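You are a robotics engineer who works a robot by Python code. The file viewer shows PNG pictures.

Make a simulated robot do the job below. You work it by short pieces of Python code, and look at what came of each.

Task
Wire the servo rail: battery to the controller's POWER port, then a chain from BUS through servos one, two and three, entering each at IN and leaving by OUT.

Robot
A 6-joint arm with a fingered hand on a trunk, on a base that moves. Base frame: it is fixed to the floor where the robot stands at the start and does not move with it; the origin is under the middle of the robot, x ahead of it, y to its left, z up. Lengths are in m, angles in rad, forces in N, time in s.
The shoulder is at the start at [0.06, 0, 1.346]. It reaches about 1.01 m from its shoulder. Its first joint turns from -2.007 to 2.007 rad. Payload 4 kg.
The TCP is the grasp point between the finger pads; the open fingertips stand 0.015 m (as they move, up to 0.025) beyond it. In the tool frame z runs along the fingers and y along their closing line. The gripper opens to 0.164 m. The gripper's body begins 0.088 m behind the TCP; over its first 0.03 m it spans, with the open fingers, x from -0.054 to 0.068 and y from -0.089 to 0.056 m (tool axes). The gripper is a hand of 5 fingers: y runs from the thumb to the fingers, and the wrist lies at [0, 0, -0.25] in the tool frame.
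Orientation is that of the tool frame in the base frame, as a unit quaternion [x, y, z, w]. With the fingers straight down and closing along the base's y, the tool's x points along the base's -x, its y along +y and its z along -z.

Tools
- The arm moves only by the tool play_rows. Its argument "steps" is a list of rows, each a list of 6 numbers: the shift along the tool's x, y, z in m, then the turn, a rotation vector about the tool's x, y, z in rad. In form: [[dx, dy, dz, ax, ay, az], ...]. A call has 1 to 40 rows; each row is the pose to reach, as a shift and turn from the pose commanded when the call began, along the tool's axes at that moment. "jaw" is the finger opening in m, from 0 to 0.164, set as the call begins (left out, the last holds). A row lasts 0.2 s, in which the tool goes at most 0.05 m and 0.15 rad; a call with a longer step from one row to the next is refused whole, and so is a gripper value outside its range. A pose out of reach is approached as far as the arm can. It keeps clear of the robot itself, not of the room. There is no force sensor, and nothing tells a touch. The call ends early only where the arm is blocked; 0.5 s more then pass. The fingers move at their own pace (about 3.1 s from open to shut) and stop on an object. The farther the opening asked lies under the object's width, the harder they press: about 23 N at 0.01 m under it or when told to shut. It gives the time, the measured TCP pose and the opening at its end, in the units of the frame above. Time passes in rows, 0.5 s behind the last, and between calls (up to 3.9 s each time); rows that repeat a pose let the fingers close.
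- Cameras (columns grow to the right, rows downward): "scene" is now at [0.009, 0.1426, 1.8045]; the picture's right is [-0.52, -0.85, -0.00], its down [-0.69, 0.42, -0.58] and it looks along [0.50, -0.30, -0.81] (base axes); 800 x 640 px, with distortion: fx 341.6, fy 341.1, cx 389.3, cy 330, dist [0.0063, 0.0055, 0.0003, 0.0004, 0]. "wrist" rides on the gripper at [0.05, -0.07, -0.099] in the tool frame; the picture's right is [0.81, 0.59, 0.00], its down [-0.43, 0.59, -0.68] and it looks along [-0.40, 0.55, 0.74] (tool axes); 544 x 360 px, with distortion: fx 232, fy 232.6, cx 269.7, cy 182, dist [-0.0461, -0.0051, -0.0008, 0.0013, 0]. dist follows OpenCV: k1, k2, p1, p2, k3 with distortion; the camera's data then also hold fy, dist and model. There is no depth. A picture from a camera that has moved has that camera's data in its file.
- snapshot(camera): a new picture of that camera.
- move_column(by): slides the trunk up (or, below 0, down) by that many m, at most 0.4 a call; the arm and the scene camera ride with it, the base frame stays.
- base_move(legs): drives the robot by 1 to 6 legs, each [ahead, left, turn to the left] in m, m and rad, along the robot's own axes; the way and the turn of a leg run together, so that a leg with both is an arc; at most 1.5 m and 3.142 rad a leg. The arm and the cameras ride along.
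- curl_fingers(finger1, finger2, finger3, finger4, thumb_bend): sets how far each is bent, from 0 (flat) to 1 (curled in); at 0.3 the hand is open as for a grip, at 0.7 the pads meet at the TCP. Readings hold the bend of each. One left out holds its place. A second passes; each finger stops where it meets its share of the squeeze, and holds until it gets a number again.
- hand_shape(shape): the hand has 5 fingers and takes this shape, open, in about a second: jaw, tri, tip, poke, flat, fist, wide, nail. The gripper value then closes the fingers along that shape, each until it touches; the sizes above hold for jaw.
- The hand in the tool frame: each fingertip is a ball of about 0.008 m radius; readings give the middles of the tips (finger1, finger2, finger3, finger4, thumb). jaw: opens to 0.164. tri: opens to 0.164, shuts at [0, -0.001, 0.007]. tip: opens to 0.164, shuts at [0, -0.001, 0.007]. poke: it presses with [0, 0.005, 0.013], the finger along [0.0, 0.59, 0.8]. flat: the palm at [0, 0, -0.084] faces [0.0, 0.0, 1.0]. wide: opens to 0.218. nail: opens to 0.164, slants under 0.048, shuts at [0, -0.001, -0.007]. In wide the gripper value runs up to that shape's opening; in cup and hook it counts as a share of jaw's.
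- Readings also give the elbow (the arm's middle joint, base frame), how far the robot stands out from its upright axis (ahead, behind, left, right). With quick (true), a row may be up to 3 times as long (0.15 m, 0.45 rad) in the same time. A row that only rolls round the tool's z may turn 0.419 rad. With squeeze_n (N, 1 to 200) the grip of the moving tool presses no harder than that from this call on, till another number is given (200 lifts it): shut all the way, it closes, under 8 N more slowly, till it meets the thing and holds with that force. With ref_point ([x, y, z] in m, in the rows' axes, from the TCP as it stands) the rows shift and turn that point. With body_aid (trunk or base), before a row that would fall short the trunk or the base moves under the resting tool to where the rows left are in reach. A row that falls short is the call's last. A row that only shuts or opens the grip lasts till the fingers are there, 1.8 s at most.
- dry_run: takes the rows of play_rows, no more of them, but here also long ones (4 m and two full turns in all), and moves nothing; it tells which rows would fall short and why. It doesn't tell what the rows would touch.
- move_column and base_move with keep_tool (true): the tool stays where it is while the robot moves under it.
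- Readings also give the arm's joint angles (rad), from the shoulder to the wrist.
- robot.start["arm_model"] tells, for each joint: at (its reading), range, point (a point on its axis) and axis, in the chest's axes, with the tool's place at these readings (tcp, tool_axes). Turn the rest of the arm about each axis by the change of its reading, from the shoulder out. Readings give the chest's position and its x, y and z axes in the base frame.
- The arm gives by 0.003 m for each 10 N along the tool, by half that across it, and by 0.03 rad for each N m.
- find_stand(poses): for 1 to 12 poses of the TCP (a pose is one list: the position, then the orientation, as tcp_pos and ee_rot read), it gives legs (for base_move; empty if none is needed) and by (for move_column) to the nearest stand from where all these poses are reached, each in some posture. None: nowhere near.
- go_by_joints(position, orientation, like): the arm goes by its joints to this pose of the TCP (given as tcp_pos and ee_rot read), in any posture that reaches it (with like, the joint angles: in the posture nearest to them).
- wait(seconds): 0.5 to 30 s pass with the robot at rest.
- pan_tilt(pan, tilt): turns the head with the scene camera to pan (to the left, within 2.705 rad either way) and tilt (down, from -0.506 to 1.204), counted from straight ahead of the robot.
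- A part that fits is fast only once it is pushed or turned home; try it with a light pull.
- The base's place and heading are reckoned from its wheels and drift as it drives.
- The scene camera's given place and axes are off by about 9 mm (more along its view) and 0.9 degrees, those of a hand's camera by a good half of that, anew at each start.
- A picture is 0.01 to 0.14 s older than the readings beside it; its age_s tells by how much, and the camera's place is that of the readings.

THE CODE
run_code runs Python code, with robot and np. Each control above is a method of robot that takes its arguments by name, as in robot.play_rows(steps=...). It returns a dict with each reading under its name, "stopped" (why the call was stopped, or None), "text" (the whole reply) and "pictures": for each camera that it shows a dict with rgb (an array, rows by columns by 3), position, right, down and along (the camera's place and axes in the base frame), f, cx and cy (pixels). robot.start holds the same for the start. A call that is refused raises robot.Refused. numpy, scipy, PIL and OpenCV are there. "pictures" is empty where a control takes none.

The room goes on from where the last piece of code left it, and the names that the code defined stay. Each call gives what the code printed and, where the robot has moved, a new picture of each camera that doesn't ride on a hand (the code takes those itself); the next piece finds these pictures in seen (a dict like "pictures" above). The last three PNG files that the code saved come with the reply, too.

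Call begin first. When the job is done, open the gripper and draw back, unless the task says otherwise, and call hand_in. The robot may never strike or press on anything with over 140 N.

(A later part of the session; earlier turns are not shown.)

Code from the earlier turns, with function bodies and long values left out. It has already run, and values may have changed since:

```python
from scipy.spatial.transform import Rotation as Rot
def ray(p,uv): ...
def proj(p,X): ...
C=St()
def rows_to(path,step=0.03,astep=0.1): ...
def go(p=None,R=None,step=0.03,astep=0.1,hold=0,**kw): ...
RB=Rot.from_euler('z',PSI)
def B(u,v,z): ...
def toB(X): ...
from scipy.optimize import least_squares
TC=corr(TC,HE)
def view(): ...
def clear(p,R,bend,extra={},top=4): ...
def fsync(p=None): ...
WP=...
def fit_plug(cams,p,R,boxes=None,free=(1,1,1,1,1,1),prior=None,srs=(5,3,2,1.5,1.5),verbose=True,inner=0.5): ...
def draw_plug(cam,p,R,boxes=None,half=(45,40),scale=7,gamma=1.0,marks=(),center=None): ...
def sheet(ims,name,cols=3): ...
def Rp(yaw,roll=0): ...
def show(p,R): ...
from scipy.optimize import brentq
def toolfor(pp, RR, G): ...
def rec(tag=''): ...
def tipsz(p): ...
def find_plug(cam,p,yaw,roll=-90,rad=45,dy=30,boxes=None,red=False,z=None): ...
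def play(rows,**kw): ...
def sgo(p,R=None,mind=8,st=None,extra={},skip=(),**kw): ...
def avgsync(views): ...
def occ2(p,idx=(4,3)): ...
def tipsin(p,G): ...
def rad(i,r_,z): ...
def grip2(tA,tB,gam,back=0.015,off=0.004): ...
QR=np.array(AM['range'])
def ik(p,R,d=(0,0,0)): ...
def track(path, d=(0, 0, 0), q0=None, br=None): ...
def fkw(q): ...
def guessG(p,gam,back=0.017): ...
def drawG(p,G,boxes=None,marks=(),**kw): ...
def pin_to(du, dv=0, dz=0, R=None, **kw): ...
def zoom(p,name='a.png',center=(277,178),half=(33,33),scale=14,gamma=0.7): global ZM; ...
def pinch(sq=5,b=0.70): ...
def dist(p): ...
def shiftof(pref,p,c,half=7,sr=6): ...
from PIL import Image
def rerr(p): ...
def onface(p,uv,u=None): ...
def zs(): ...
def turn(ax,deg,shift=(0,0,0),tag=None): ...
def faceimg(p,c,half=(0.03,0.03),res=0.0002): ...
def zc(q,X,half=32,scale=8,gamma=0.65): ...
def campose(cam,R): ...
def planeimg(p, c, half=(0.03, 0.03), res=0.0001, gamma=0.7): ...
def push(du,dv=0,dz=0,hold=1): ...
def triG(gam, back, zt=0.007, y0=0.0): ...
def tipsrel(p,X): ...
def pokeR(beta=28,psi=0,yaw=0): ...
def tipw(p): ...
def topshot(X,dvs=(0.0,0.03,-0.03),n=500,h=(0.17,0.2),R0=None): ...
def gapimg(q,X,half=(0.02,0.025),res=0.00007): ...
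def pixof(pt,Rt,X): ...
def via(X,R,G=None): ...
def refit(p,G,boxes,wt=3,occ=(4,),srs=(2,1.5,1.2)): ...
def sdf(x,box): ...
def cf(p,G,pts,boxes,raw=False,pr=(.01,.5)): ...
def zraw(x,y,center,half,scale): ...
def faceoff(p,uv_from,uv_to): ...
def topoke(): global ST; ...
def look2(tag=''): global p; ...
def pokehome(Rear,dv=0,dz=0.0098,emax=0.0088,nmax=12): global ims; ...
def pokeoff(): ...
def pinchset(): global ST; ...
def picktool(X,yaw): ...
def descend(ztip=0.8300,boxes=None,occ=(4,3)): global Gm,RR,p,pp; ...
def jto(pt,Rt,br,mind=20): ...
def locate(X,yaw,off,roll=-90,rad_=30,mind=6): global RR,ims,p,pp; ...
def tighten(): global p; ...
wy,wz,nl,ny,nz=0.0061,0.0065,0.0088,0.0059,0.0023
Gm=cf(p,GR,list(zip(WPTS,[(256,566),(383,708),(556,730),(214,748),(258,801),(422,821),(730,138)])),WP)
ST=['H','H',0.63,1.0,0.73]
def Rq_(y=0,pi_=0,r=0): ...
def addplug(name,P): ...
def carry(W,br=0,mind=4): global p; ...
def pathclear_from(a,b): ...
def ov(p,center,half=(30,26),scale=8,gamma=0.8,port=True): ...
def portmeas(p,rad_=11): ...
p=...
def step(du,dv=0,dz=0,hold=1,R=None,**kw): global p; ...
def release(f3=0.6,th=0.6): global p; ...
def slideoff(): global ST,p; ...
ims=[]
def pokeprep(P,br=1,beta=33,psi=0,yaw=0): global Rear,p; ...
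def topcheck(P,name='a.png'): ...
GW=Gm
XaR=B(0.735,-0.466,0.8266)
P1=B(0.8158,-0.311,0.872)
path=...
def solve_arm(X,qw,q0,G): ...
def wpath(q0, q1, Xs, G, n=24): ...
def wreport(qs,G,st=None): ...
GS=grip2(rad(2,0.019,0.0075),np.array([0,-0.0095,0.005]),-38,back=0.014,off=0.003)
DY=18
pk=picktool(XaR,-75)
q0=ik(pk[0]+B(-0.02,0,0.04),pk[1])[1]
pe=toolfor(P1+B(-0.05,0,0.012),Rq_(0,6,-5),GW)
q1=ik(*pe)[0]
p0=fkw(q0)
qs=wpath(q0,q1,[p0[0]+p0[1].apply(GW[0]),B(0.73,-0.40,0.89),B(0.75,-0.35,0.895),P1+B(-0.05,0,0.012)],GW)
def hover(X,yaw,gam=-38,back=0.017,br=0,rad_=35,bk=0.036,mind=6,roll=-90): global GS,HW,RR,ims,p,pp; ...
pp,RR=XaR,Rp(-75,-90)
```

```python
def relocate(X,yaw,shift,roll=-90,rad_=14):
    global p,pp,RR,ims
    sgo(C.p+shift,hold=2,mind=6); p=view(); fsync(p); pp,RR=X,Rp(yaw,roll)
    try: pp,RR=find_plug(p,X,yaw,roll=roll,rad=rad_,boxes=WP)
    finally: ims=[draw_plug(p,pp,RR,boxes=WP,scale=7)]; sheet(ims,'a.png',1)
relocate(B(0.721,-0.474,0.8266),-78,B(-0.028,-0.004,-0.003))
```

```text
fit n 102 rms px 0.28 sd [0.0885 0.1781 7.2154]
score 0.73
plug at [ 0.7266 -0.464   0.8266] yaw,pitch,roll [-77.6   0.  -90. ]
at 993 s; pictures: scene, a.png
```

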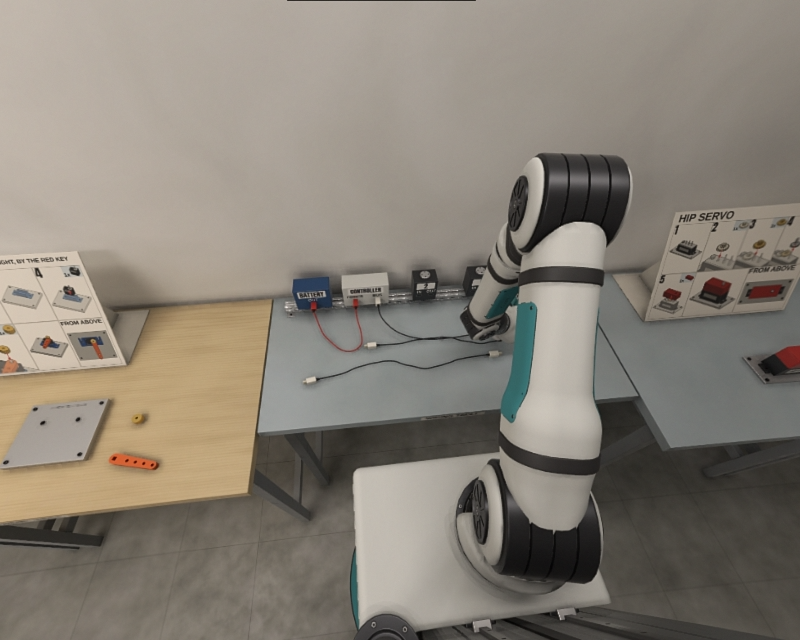

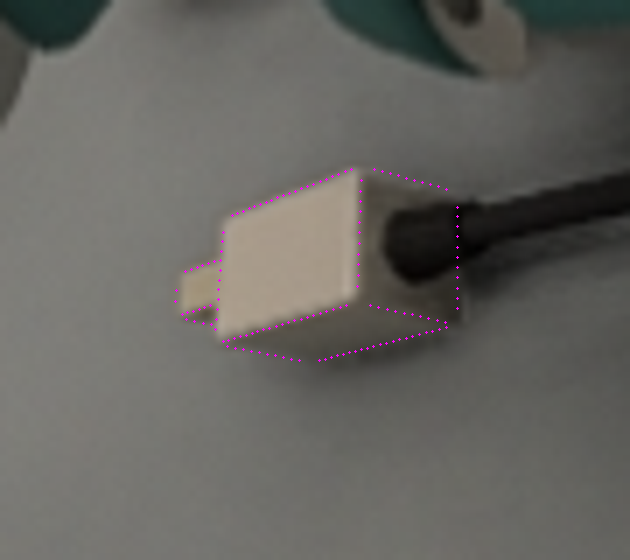

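```python
for DY in (12,15,18,21):
    c_=[c for c in clear(*picktool(pp+B(0.005,0,0),-77.6),ST,top=6) if c[2]!='bench']; print(DY,c_)
    if c_[0][0]>7: break
def descend(ztip=0.8300,boxes=None,occ=(4,3)):
    global pp,RR,Gm,p
    def target():
        yaw=(RB.inv()*RR).as_euler('ZYX',degrees=True)[0]
        pt,Rt=picktool(pp,yaw); pt[2]=ztip-Rt.apply(GS[0]+GS[1]@[-.017,-.003,0])[2]; return pt,Rt,Rp(yaw+DY,-90).apply([0,0,1])
    pt,Rt,sd=target(); sgo(pt+sd*0.005+[0,0,0.022],Rt,mind=4); vs=[]; fits=[]
    for dz in (0.011,0.008,0.005):
        go(pt+sd*0.005+[0,0,dz],Rt,hold=1); p=view(); p['occ']=occ2(p,occ); vs.append(p)
        fits.append(fit_plug([p],pp,RR,boxes=boxes,free=(1,1,0,0,0,1),verbose=False,srs=(3,2,1.5),prior=[.002,.002,.002,.05,.05,.05]))
    print('sync',(avgsync(vs)*1e3).round(1),'fits',[toB(f[0]).round(4).tolist() for f in fits])
    pp=np.mean([f[0] for f in fits]+[pp],0); RR=Rot.concatenate([f[1] for f in fits]+[RR]).mean(); show(pp,RR)
    pt,Rt,sd=target()
    go(pt+sd*0.004+[0,0,0.002],Rt); go(pt+sd*0.002,Rt,hold=1); p=rec('low'); print('tips z',tipsz(p))
    Gm=(C.R.inv().apply(pp-C.p),(C.R.inv()*RR).as_matrix()); print(tipsin(p,Gm))
    return p
def grab(ztip=0.8296):
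    global p,ims
    ims=[]; p=descend(ztip,WP,(4,3)); i0=drawG(p,Gm,WP,scale=5,half=(45,40)); p=pinch(12,0.72); sheet([i0]+ims[1:],'a.png',3)
grab()
```

```text
12 [(-5.8, 'cam', 's1'), (38.5, 'finger1.0', 's3')]
15 [(0.0, 'cam', 's1')]
18 [(6.0, 'cam', 's1')]
21 [(12.2, 'cam', 's1')]
sync [-2.1  0.6 -1.3] fits [[0.7281, -0.4644, 0.8266], [0.7267, -0.4658, 0.8266], [0.7256, -0.4643, 0.8266]]
plug at [ 0.7268 -0.4646  0.8266] yaw,pitch,roll [-74.8   0.  -90. ]
low t 997.4 err [ 0.6  0.6 -1.3] bend [0.75, 0.75, 0.6, 1.0, 0.68] [-0.0163, 0.0234, 0.0061] [0.0002, -0.0079, 0.0033]
tips z [0.8289 0.83  ]
[[-9.2, -3.5, -18.9], [-20.4, -4.5, 14.8]]
close t 998.9 err [ 0.6  0.6 -1.3] bend [0.75, 0.75, 0.61, 1.0, 0.68] [-0.0148, 0.0212, 0.0067] [0.0002, -0.0079, 0.0033]
wait t 999.4 err [ 0.6  0.6 -1.3] bend [0.75, 0.75, 0.61, 1.0, 0.68] [-0.0148, 0.0212, 0.0067] [0.0002, -0.0079, 0.0033]
wait t 999.9 err [ 0.6  0.6 -1.3] bend [0.75, 0.75, 0.62, 1.0, 0.68] [-0.0143, 0.0191, 0.0075] [0.0002, -0.0079, 0.0033]
wait t 1000.5 err [ 0.6  0.6 -1.3] bend [0.75, 0.75, 0.63, 1.0, 0.68] [-0.0136, 0.0174, 0.0068] [-0.0004, -0.0087, 0.0025]
wait t 1001.0 err [ 0.6  0.8 -1.2] bend [0.75, 0.75, 0.63, 1.0, 0.68] [-0.0121, 0.0181, 0.0084] [0.0002, -0.0069, 0.0012]
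wait t 1001.5 err [ 0.6  0.7 -1.2] bend [0.75, 0.75, 0.63, 1.0, 0.79] [-0.0121, 0.0171, 0.0081] [0.0002, -0.0069, 0.0012]
lifted t 1002.4 err [-0.1 -0.1 -0.7] bend [0.75, 0.75, 0.63, 1.0, 0.68] [-0.0123, 0.0162, 0.0091] [-0.0003, -0.0088, 0.0031]
dist 28.4
at 1002 s; pictures: scene, a.png
```

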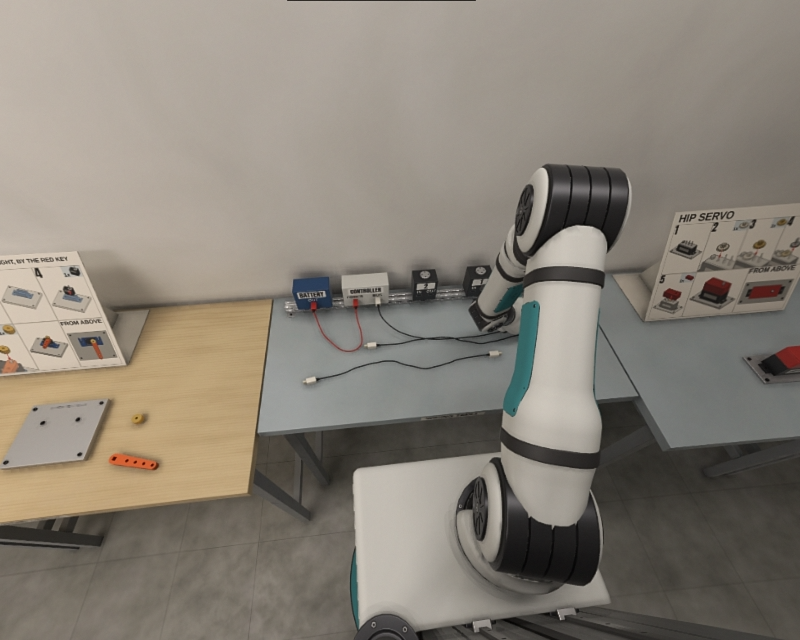

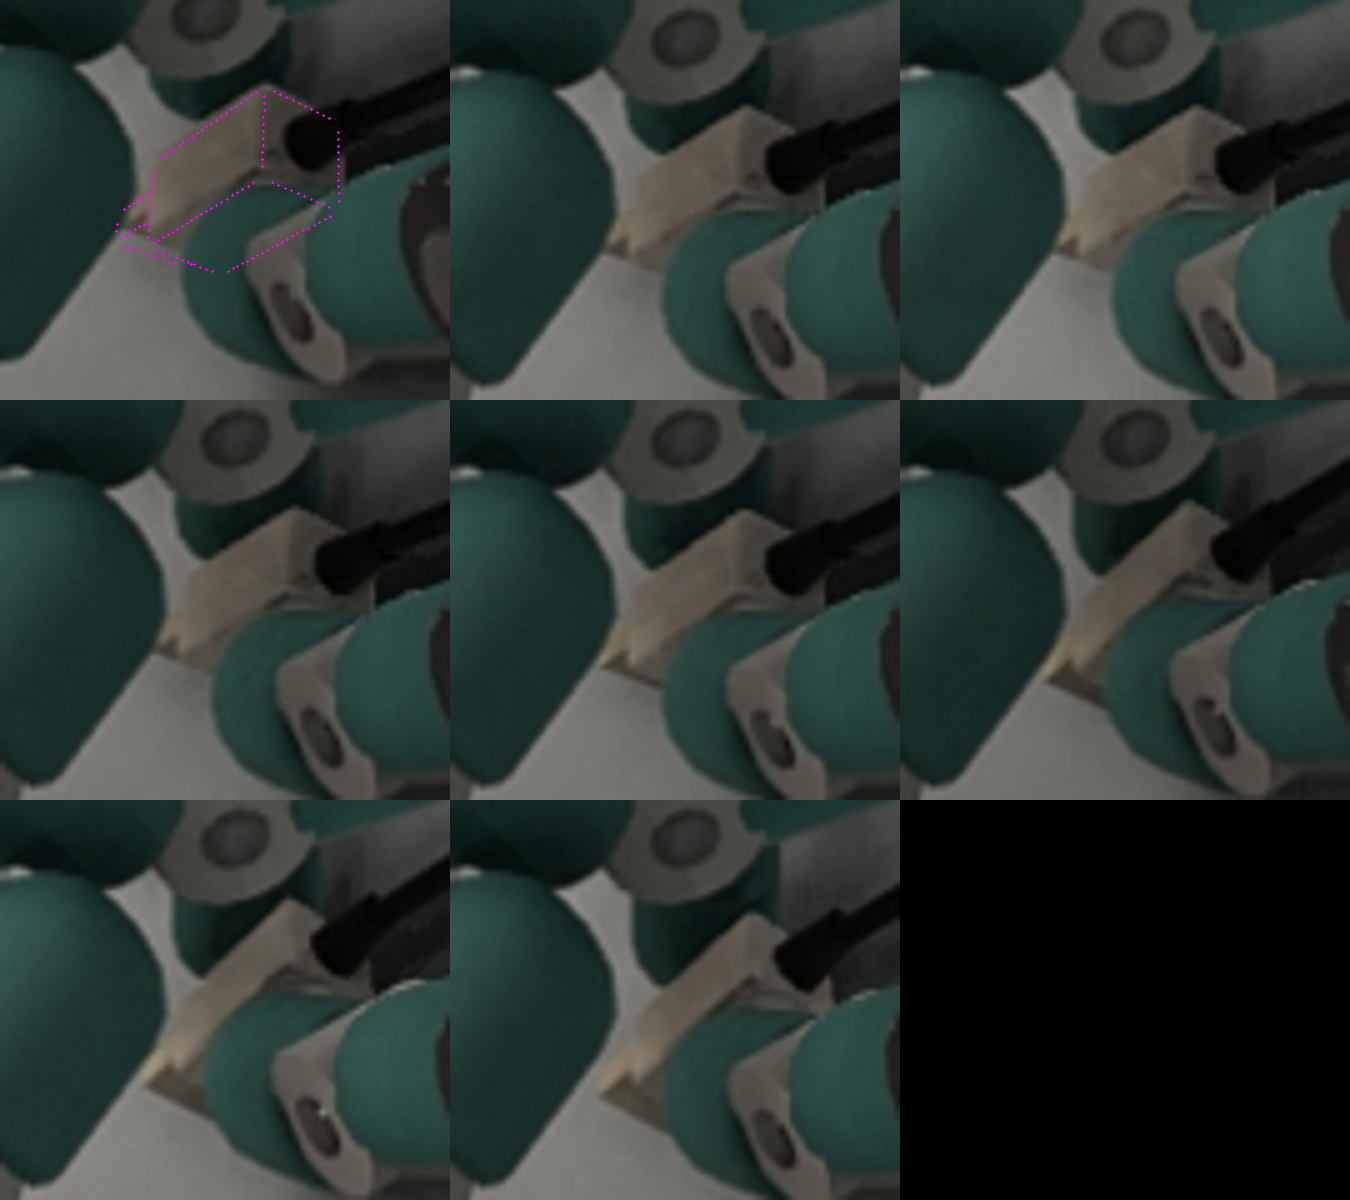

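```python
ims=[]; tighten()
go(C.p+B(-0.015,0,0.018),step=0.008,hold=2); p=rec('up'); print(dist(p))
zoom(p,'a.png',center=(283,165),half=(36,36),scale=13,gamma=0.7)
```

```text
tight t 1004.8 err [-0.2 -0.1 -0.8] bend [0.75, 0.75, 0.6, 1.0, 0.79] [-0.0125, 0.02, 0.0111] [0.0004, 0.0006, 0.0016]
25.159888711995528
up t 1005.9 err [0.5 0.6 0. ] bend [0.75, 0.75, 0.6, 1.0, 0.79] [-0.0125, 0.02, 0.0111] [0.0004, 0.0006, 0.0016]
25.159888711995528
at 1006 s; pictures: scene, a.png
```

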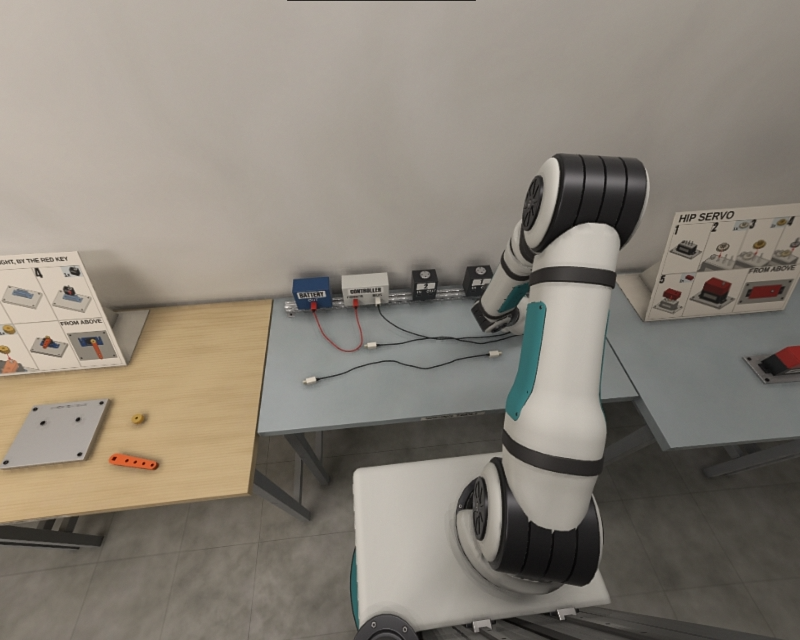

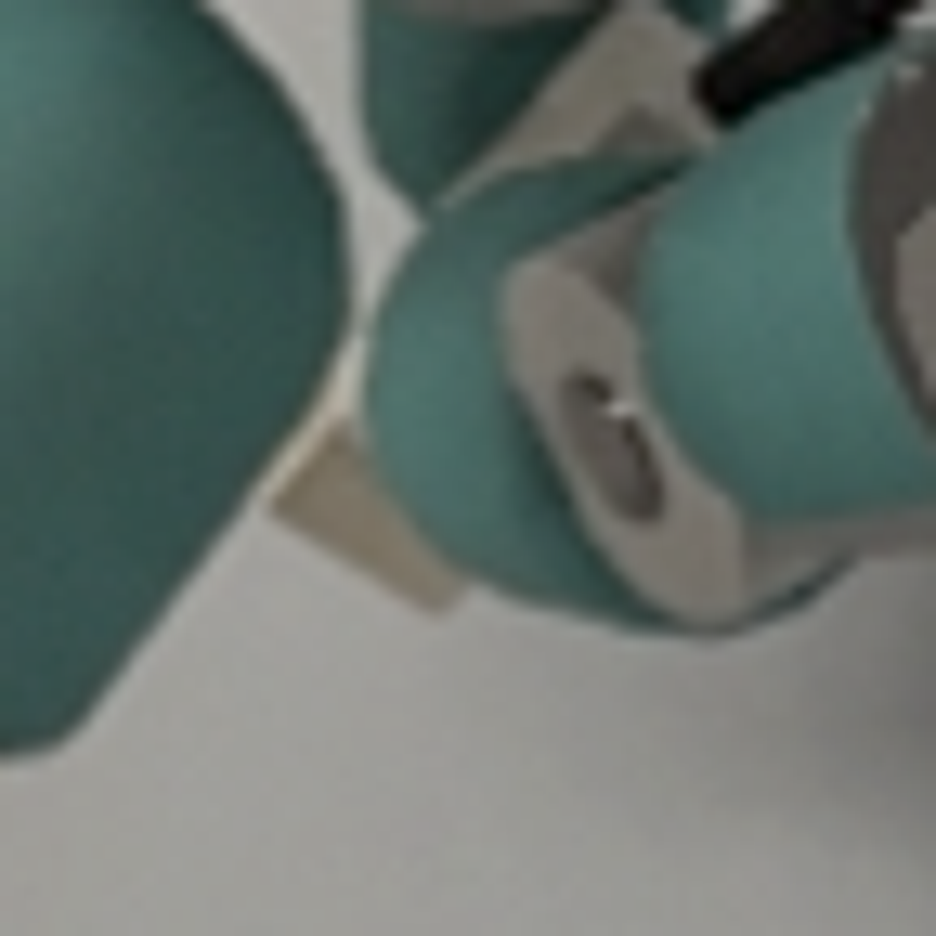

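```python
L=0.0238
g0=guessG(p,-45,0.012)
Gm=cf(p,g0,[((nl,-ny,nz),(268,510)),((nl,ny,nz),(440,621)),((-L,-wy,wz),(645,102)),((-L,-wy,-wz),(632,-12)),((0,-ny,nz),(348,412))],WP)
Image.fromarray(drawG(p,Gm,WP,scale=10,half=(40,40),gamma=0.7,center=(280,175))).save('a.png')
ST=['H','H',0.61,1.0,0.73]
for ypr in ((0,0,0),(0,4,-2),(0,-4,2),(6,0,0)):
    pi=toolfor(P1+B(-0.004,0,0),Rq_(*ypr),Gm); print(ypr,clear(*pi,ST),ik(*pi)[0].round(2),toB(pi[1].apply([0,0,1])).round(2))
```

```text
res [ 1.  -0.5 -0.1 -0.2  0.1 -0.3 -0.1  0.6 -0.4  0.8] sdf [np.float64(5.9), np.float64(6.1)] sd [0.3 0.3 0.4] [1.2 0.9 1.4]
  tip [ 5.8 11.7 25.1] ypr [-50.8  -2.2 -76.4] [[-11.9, -3.0, -12.4], [-13.9, -4.5, 12.6]]
(0, 0, 0) [(4.7, 'finger1.1', 's1'), (5.8, 'finger2.1', 's1'), (9.8, 'thumb_bend.2', 's1'), (11.9, 'finger3.0', 'bench')] [ 0.64  1.01  0.    1.76  1.71  1.21 -0.21] [ 0.75  0.59 -0.28]
(0, 4, -2) [(2.8, 'finger1.1', 's1'), (5.2, 'finger2.1', 's1'), (8.7, 'thumb_bend.2', 's1'), (14.1, 'finger3.2', 's1')] [ 0.63  0.97  0.    1.77  1.67  1.13 -0.15] [ 0.73  0.58 -0.36]
(0, -4, 2) [(5.9, 'finger2.1', 's1'), (6.6, 'finger3.0', 'bench'), (7.3, 'finger1.1', 's1'), (10.8, 'thumb_bend.2', 's1')] [ 0.65  1.06  0.    1.74  1.74  1.29 -0.26] [ 0.77  0.6  -0.21]
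(6, 0, 0) [(0.6, 'finger2.1', 's1'), (1.8, 'finger1.1', 's1'), (9.6, 'thumb_bend.2', 's1'), (11.9, 'finger3.0', 'bench')] [ 0.66  1.05  0.    1.66  1.58  1.25 -0.14] [ 0.69  0.67 -0.28]
at 1006 s; pictures: a.png
```

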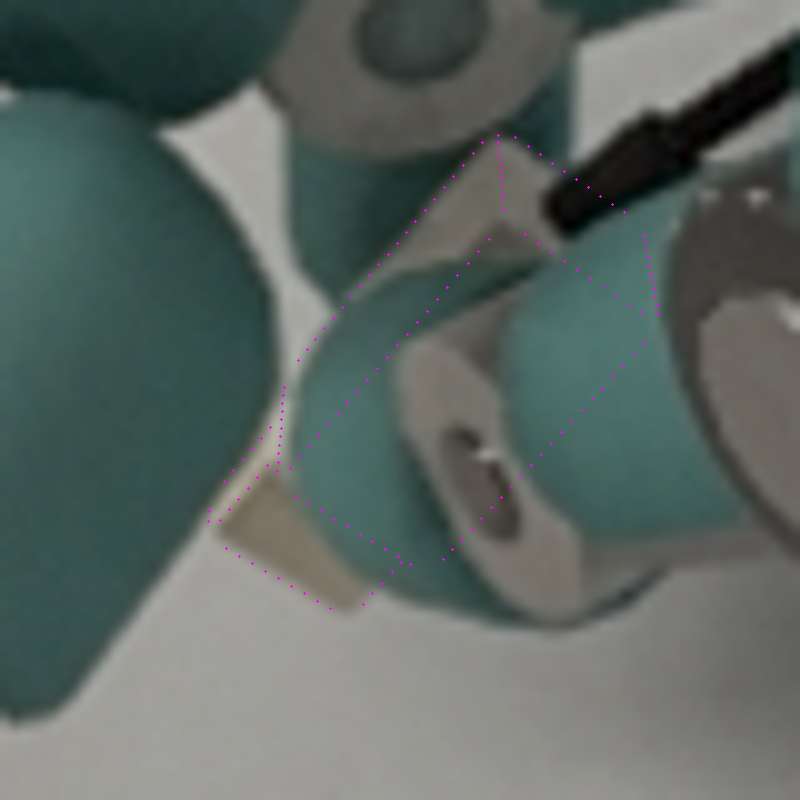

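```python
PW=P1.copy(); RI=Rq_(-2,0,0); ims=[]
def wcarry(Xs,Xe,Re,br=0,n=28,mind=8):
    global p
    q0=np.array(C.r['joint angles']); q1=ik(*toolfor(Xe,Re,Gm))[br]; p0=fkw(q0)
    qs=wpath(q0,q1,[p0[0]+p0[1].apply(Gm[0])]+Xs+[Xe],Gm,n); wreport(qs,Gm)
    assert (np.minimum(qs-QR[:,0],QR[:,1]-qs).min(0)[[0,1,3,4,5,6]]>0.02).all() and min(clear(*fkw(q),ST,top=1)[0][0] for q in qs)>mind
    rows=[fkw(q) for q in qs]; play(rows_to(rows,0.03,0.12)+[rows[-1]]); print(C.r['joint angles'],q1.round(2)); p=fsync()
wcarry([B(0.72,-0.41,0.885),B(0.74,-0.35,0.895)],PW+B(-0.05,0,0.008),RI)
print(p['tips'][[2,4]]); Image.fromarray(p['rgb']).resize((1088,720),Image.LANCZOS).save('w.png')
```

```text
margins [1.26 0.82 0.44 1.14 0.18 2.29] clear (19.9, 'finger3.0', 'bench')
[[-50.0, 1.0, -75.0], [-46.0, 11.0, -69.0], [-40.0, 18.0, -59.0], [-30.0, 23.0, -47.0], [-19.0, 23.0, -33.0], [-10.0, 18.0, -19.0], [-4.0, 9.0, -7.0]]
[0.696, 0.935, 0.0, 1.927, 1.723, 1.227, -0.3] [ 0.7   0.94  0.    1.92  1.72  1.23 -0.3 ]
[[-0.0125  0.02    0.0111]
 [ 0.0004  0.0006  0.0016]]
at 1013 s; pictures: scene, w.png
```

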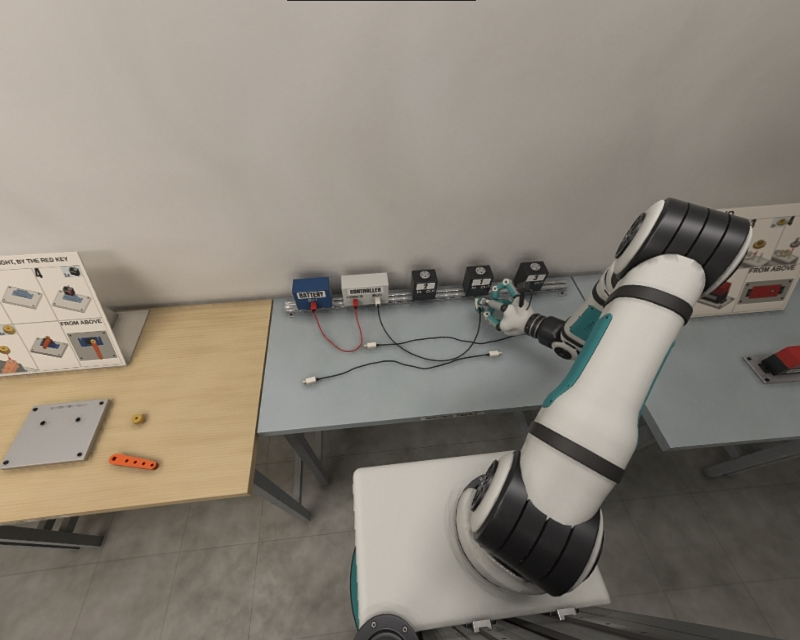

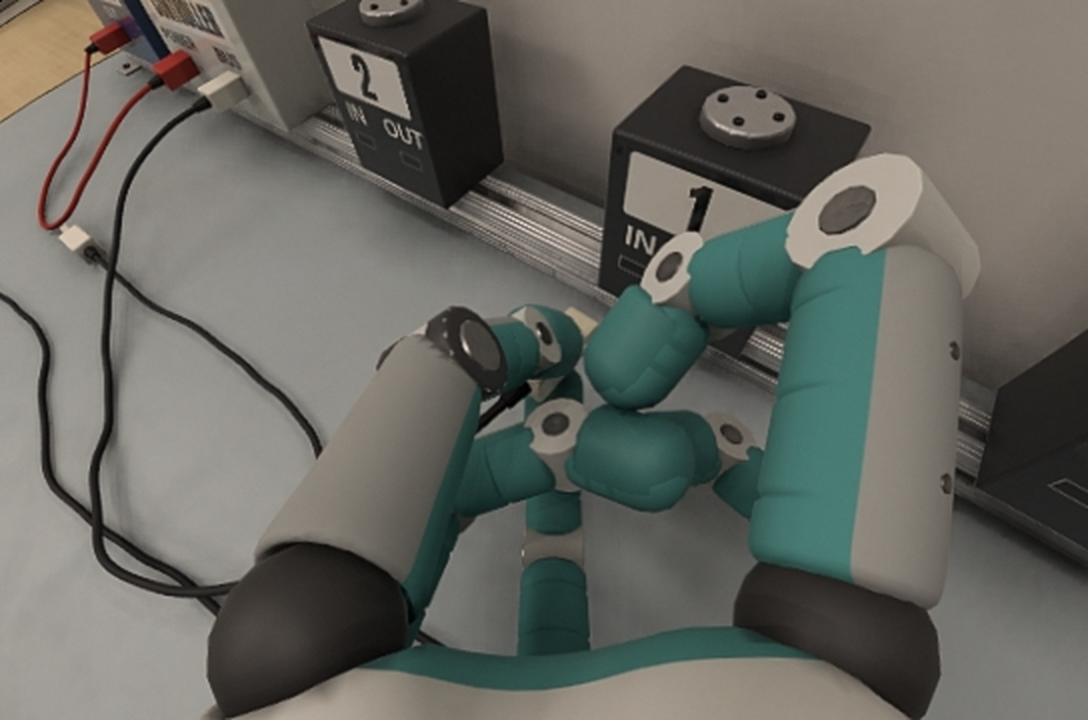

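```python
pref=p; ims=[]; vs=[]
for du in (-0.04,-0.03,-0.021,-0.015):
    pin_to(du,0,0.001,hold=2,step=0.006); p=view(); vs.append(p); ims.append(ov(p,(300,146),(30,30),7,gamma=0.55))
sheet(ims,'a.png',2)
```

```text
at 1017 s; pictures: scene, a.png
```

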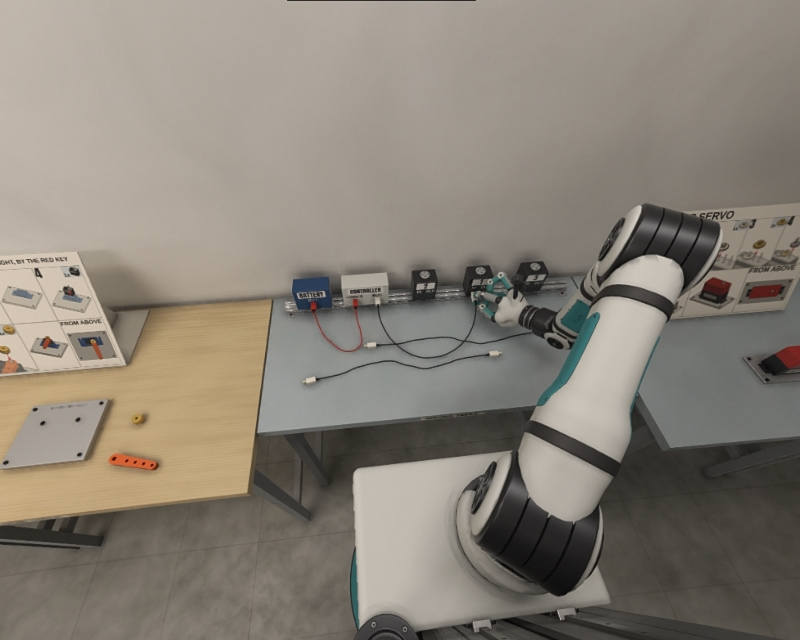

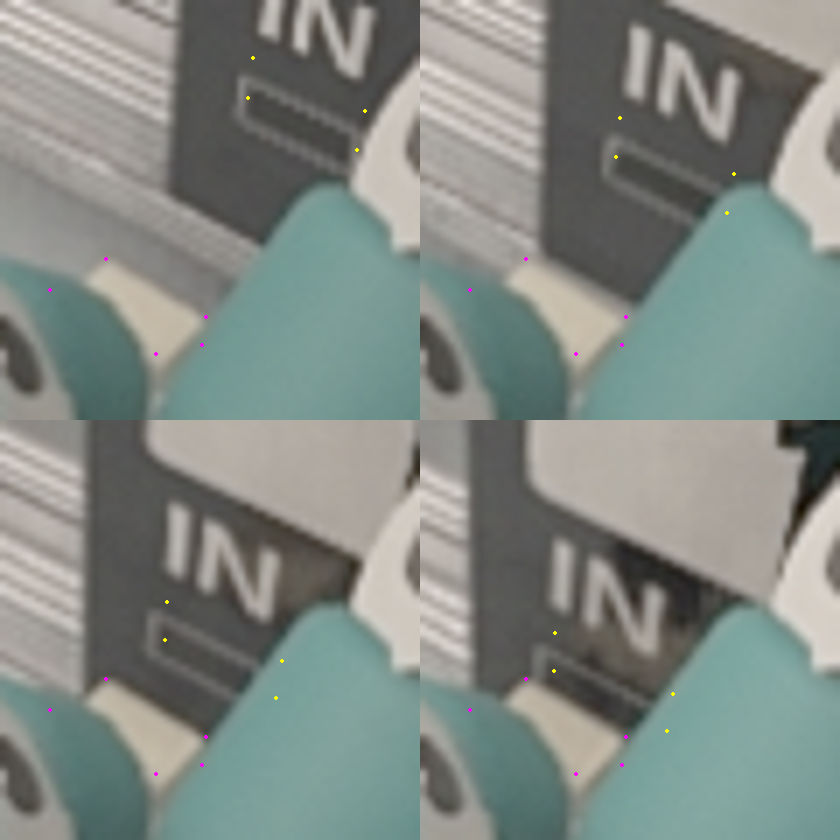

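```python
def ovraw(x,y,center,half,scale): return np.array([center[0]-half[0]+x/scale-.5,center[1]-half[1]+y/scale-.5])
Ps=[]
for q,(x,y) in zip(vs,[(239,96),(189,158.5),(151,213.5),(117,246.5)]):
    uv=ovraw(x,y,(300,146),(30,30),7); X=onface(q,uv)+B(0,-0.0071,0); e=q['pt']-q['pc']; Ps+=[X,X-e]; los=ray(q,uv)[1]
    print((toB(X-PW)*1e3).round(1),(toB(X-e-PW)*1e3).round(1),toB(los).round(2))
PW=np.mean(Ps,0)-los*0.002; print(toB(PW))
CEN=(291,160); ims=[]
def step(du,dv=0,dz=0,hold=1,R=None,**kw):
    global p
    pin_to(du*1e-3,dv*1e-3,dz*1e-3,R=R,hold=hold,step=0.004,**kw); p=view(); e=toB((p['pt']+p['pm'])/2-C.p)*1e3
    print((du,dv,dz),'err',e.round(1),'tips',(p['tips'][[2,4]]*1e3).round(1).tolist(),'shift',pshift())
    ims.append(ov(p,CEN,(20,20),10,gamma=0.6,port=False)); return e
def pshift(): return shiftof(pref,p,proj(TC,Gm[0]+Gm[1]@SHP),half=5)
SHP=np.array([-L,-wy,0.003]); pref=p
step(-12); step(-10.3); step(-8.8)
sheet(ims,'a.png',3)
```

```text
[-0.   0.8 -3.4] [-0.2  1.5 -2.6] [ 0.62  0.31 -0.72]
[-0.   0.5 -3.7] [-1.2  1.1 -2.1] [ 0.59  0.32 -0.74]
[-0.   1.3 -3.1] [-0.1  0.8 -3.2] [ 0.55  0.33 -0.77]
[-0.   1.7 -3.7] [-0.2  1.  -2.4] [ 0.53  0.33 -0.78]
[ 0.8145 -0.3106  0.8705]
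(-12, 0, 0) err [ 0.4  0.4 -1.8] tips [[-12.5, 20.0, 11.1], [0.4, 0.6, 1.6]] shift [0. 0.]
(-10.3, 0, 0) err [-0.8  0.9 -2.2] tips [[-12.5, 20.0, 11.1], [0.4, 0.6, 1.6]] shift [0. 0.]
(-8.8, 0, 0) err [-1.1  0.4 -2.2] tips [[-12.5, 20.0, 11.1], [0.4, 0.6, 1.6]] shift [0.2 0.4]
at 1018 s; pictures: scene, a.png
```

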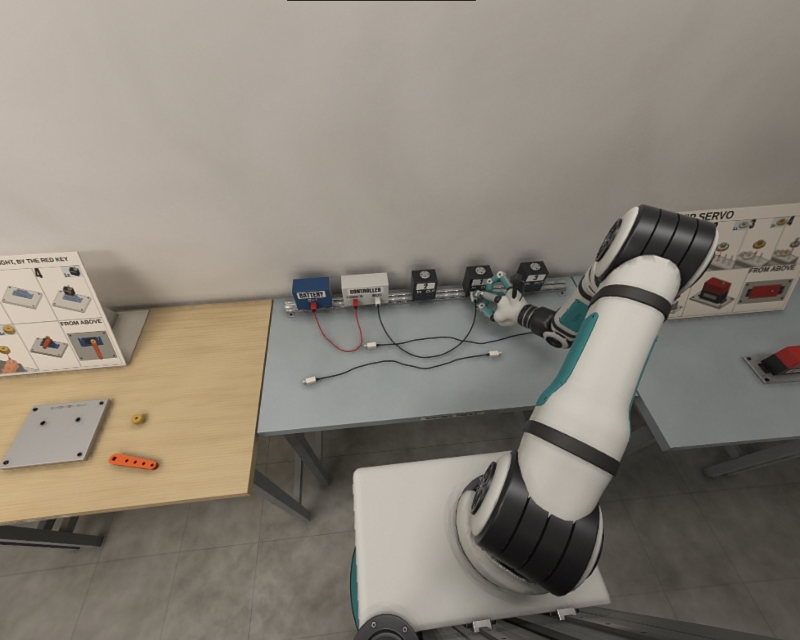

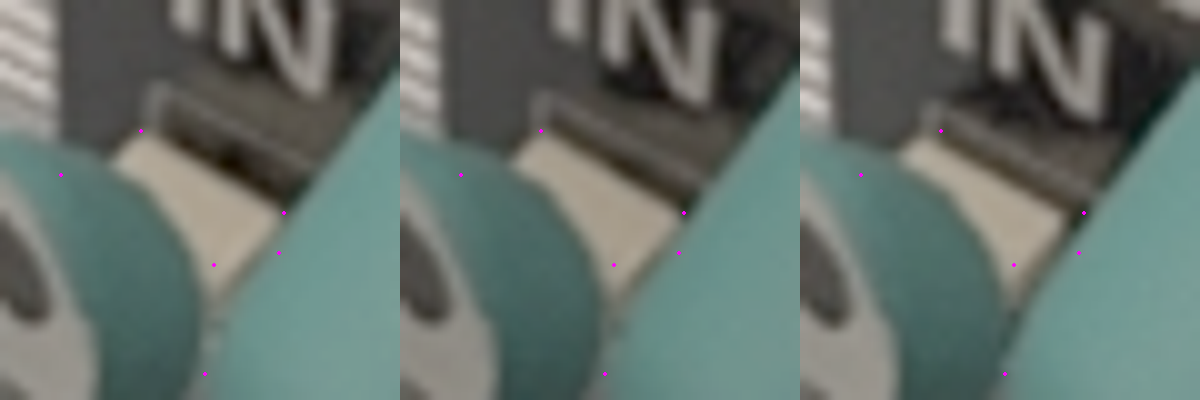

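```python
import inspect
print(wy,wz,nl,ny,nz,L,WP)
ims=[]
step(-12,0,0); step(-12,-0.8,2); step(-10.3,-0.8,2); step(-8.8,-0.8,2)
sheet(ims,'a.png',2)
```

```text
0.0061 0.0065 0.0088 0.0059 0.0023 0.0238 [(array([-0.0238, -0.0061, -0.0065]), array([0.    , 0.0061, 0.0065])), (array([ 0.    , -0.0059, -0.0023]), array([0.0088, 0.0059, 0.0023]))]
(-12, 0, 0) err [ 0.9  1.  -0.7] tips [[-12.5, 20.0, 11.1], [0.4, 0.6, 1.6]] shift [0.  0.4]
(-12, -0.8, 2) err [ 0.   0.5 -1.8] tips [[-12.5, 20.0, 11.1], [0.4, 0.6, 1.6]] shift [0.  0.4]
(-10.3, -0.8, 2) err [-0.3  0.5 -2.1] tips [[-12.5, 20.0, 11.1], [0.4, 0.6, 1.6]] shift [0.  0.4]
(-8.8, -0.8, 2) err [-1.3 -0.7 -1.5] tips [[-12.5, 20.0, 11.1], [0.4, 0.6, 1.6]] shift [-0.2  0.4]
at 1020 s; pictures: scene, a.png
```

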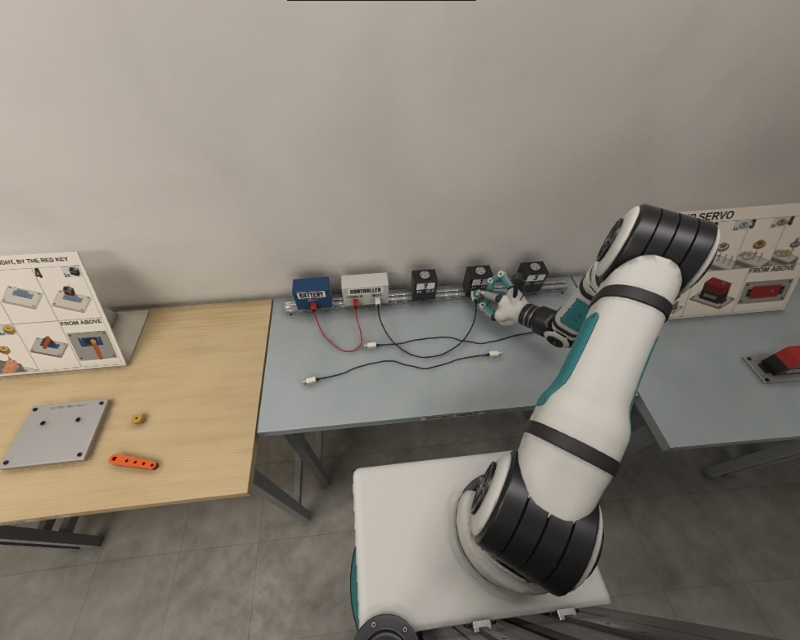

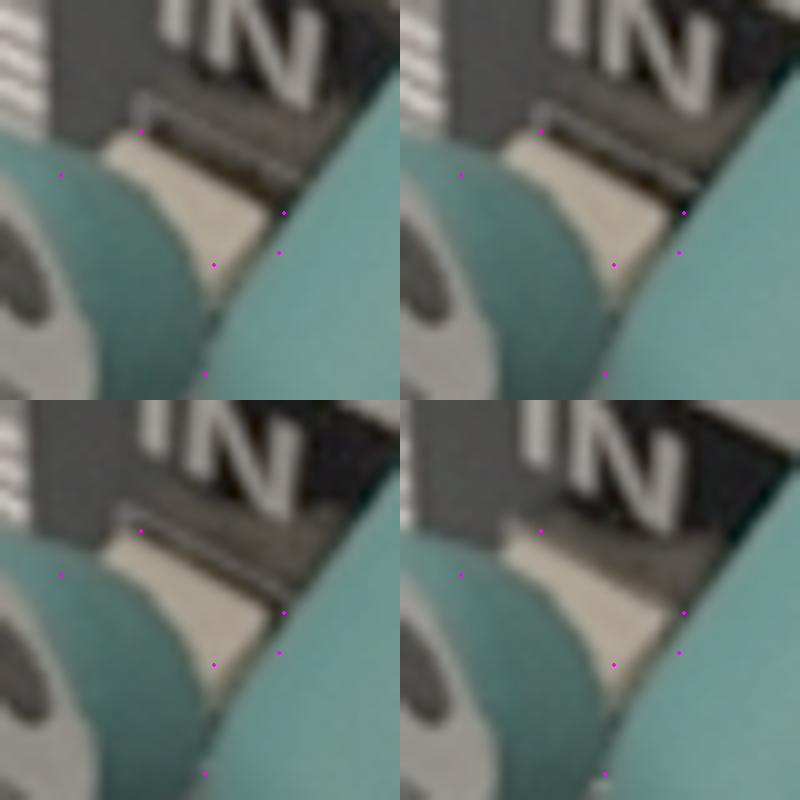

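```python
ims=ims[-1:]
e=step(-7.3,-0.8,2)
if e[0]>-2.6: e=step(-5.8,-0.8,2)
sheet(ims,'a.png',3)
```

```text
(-7.3, -0.8, 2) err [-0.3  0.2 -1.7] tips [[-12.5, 20.0, 11.1], [0.4, 0.6, 1.6]] shift [-0.4  0.6]
(-5.8, -0.8, 2) err [-1.4 -0.5 -1.5] tips [[-12.5, 20.0, 11.1], [0.4, 0.6, 1.6]] shift [-1.   0.8]
at 1021 s; pictures: scene, a.png
```

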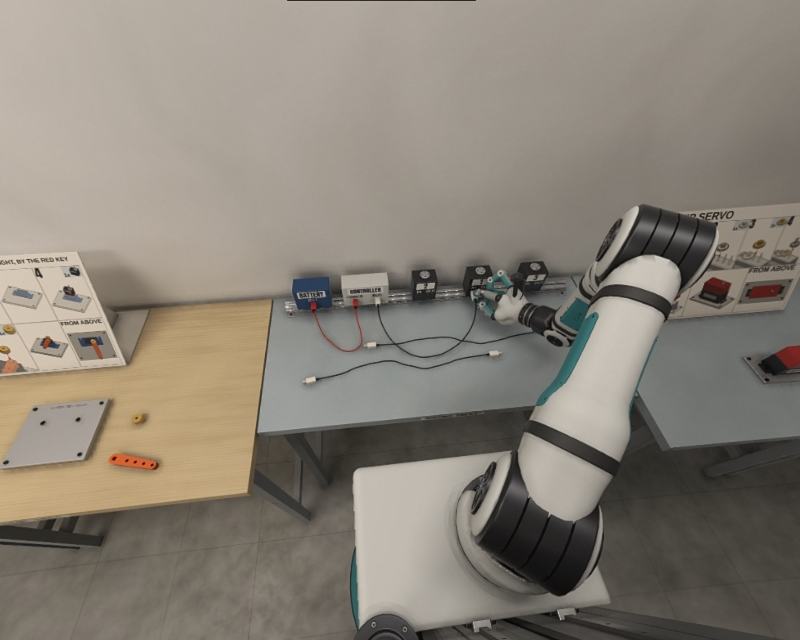

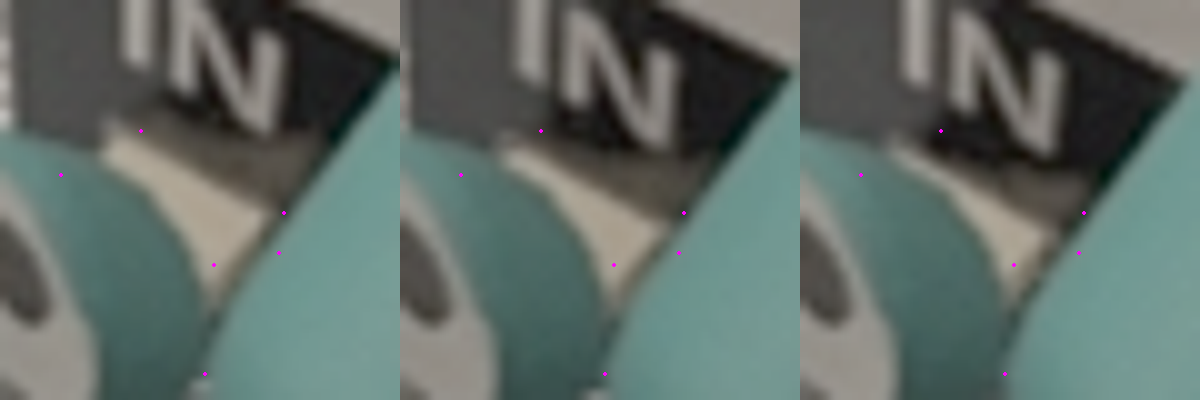

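```python
print(SHP)
a=ov(pref,(280,168),(36,36),8,gamma=0.7,port=False); b=ov(p,(280,168),(36,36),8,gamma=0.7,port=False)
sheet([a,b],'a.png',2)
for X in ([-0.03,0,0],[-0.02,0,0],[0,0,0]):
    print(X,proj(TC,Gm[0]+Gm[1]@np.array(X)), shiftof(pref,p,proj(TC,Gm[0]+Gm[1]@np.array(X)),half=5))
```

```text
[-0.0238 -0.0061  0.003 ]
[-0.03, 0, 0] [255.547  199.2301] [-1.   1.6]
[-0.02, 0, 0] [265.5032 187.9916] [-1.4  0.4]
[0, 0, 0] [283.944 167.178] [0. 0.]
at 1021 s; pictures: a.png
```

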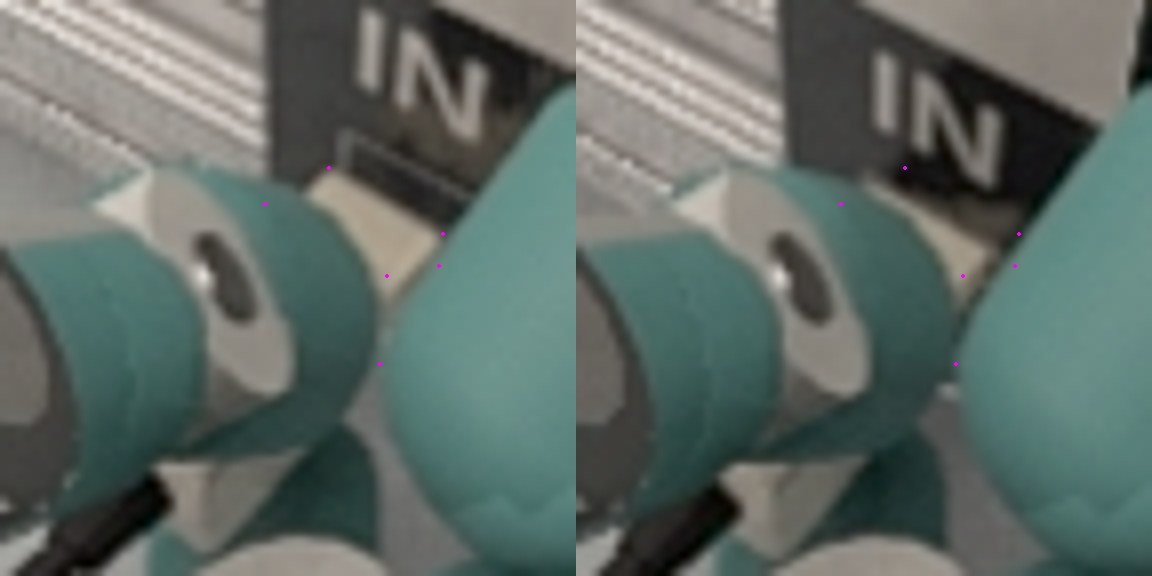

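```python
ims=ims[-1:]
e=step(-4.4,-0.8,2)
if e[0]>-3 and abs(pshift()[0])<2.2: e=step(-3.2,-0.8,2)
print(clear(C.p,C.R,ST))
b=ov(p,(280,168),(36,36),8,gamma=0.7,port=False)
sheet(ims,'a.png',3); sheet([a,b],'b.png',2)
```

```text
(-4.4, -0.8, 2) err [-1.9  0.2 -1.3] tips [[-14.3, 19.0, 10.9], [0.4, 0.6, 1.6]] shift [-2.   1.2]
(-3.2, -0.8, 2) err [-1.7 -0.7 -1.2] tips [[-14.3, 19.0, 10.9], [0.4, 0.6, 1.6]] shift [-3.2  1.6]
[(6.5, 'finger1.1', 's1'), (8.1, 'finger2.1', 's1'), (10.3, 'thumb_bend.2', 's1'), (12.4, 'finger3.0', 'bench')]
at 1022 s; pictures: scene, a.png, b.png
```

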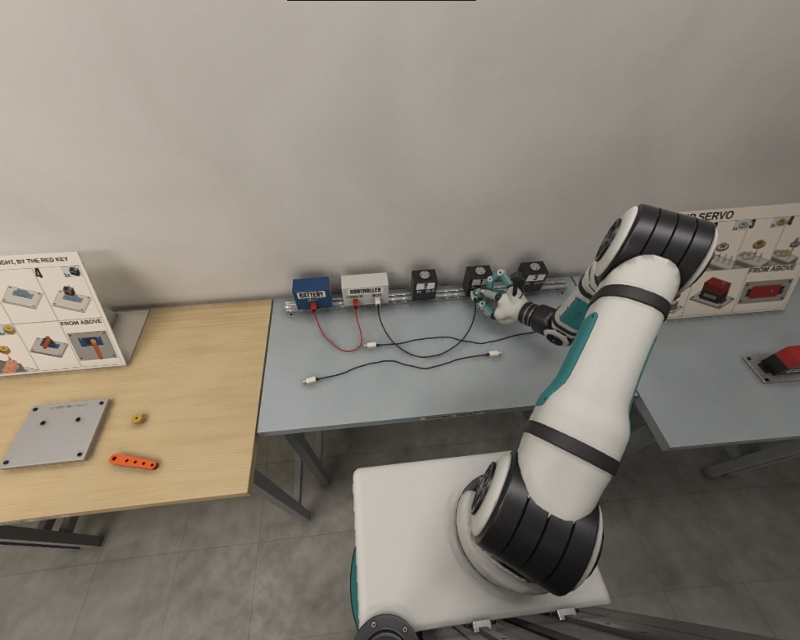

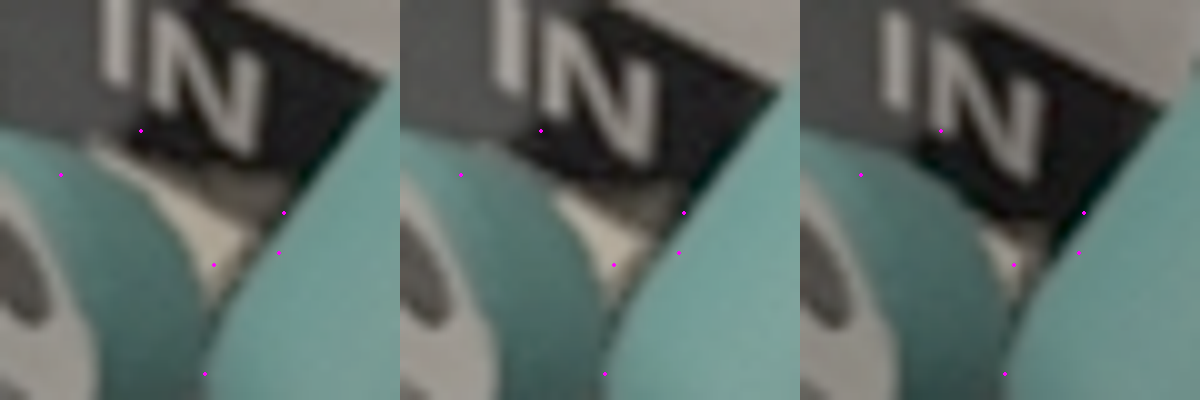

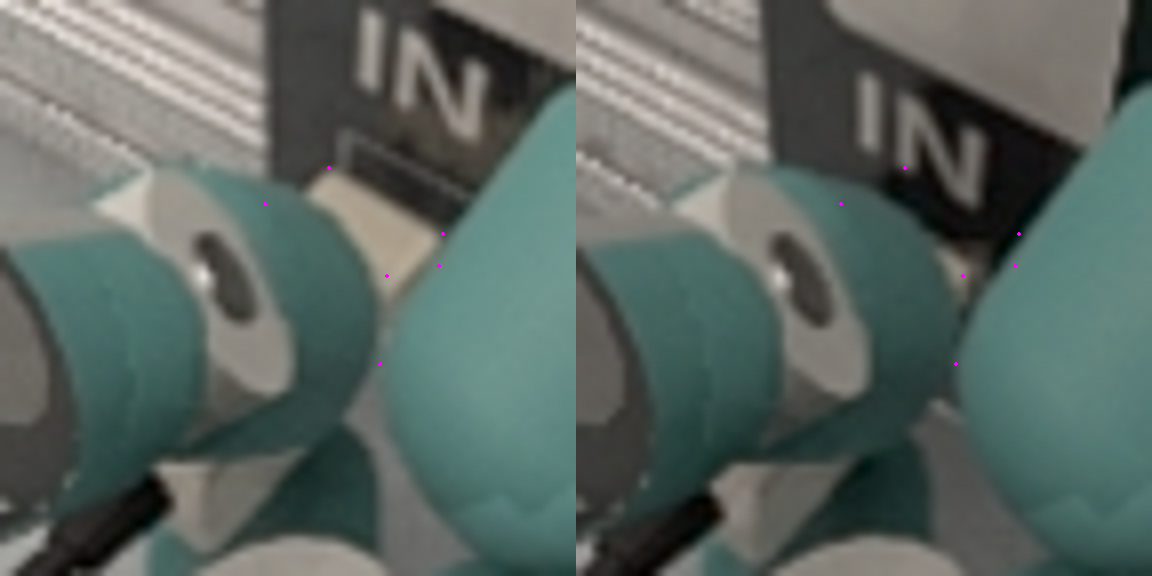

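```python
ims=ims[-1:]
e=step(-2.2,-0.8,2)
b2=ov(p,(280,168),(36,36),8,gamma=0.7,port=False)
sheet([b,b2],'b.png',2); print(clear(C.p,C.R,ST))
```

```text
(-2.2, -0.8, 2) err [-2.5 -0.7 -2.1] tips [[-15.5, 18.9, 10.4], [0.4, 0.6, 1.6]] shift [-4.4  2.2]
[(5.6, 'finger1.1', 's1'), (7.1, 'finger2.1', 's1'), (9.3, 'thumb_bend.2', 's1'), (12.4, 'finger3.0', 'bench')]
at 1023 s; pictures: scene, b.png
```

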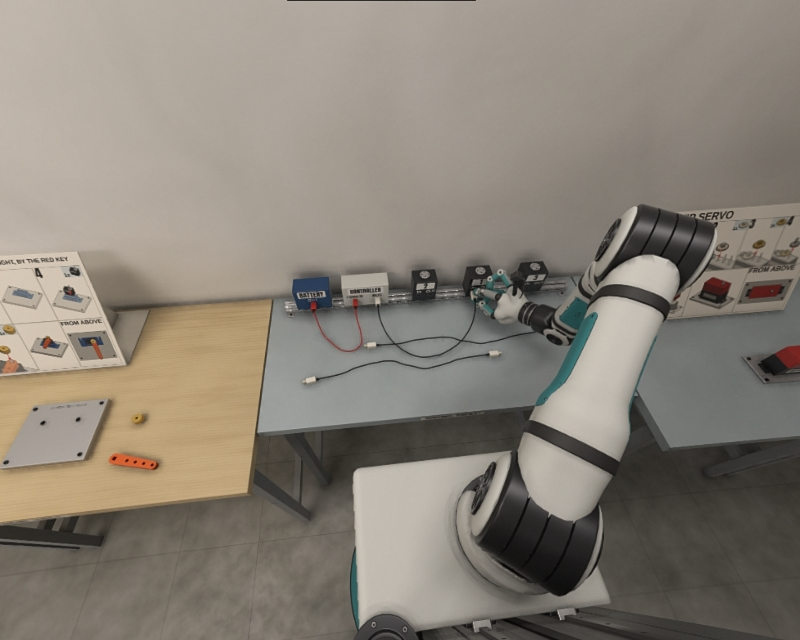

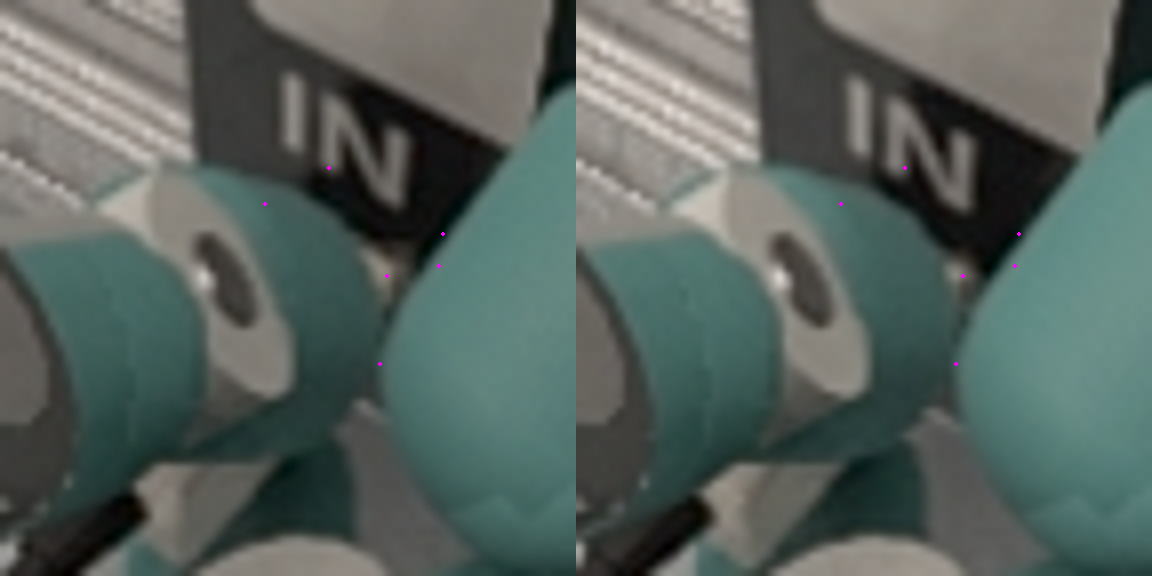

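```python
ims=[]
step(-3.6,-0.8,2); ims=[]
release(0.58,0.58); sheet(ims,'a.png',1)
```

```text
(-3.6, -0.8, 2) err [-1.2 -0.4 -2.3] tips [[-15.5, 18.9, 10.4], [0.4, 0.6, 1.6]] shift [-4.8  2. ]
[0.75, 0.75, 0.56, 1.0, 0.57]
at 1026 s; pictures: scene, a.png
```

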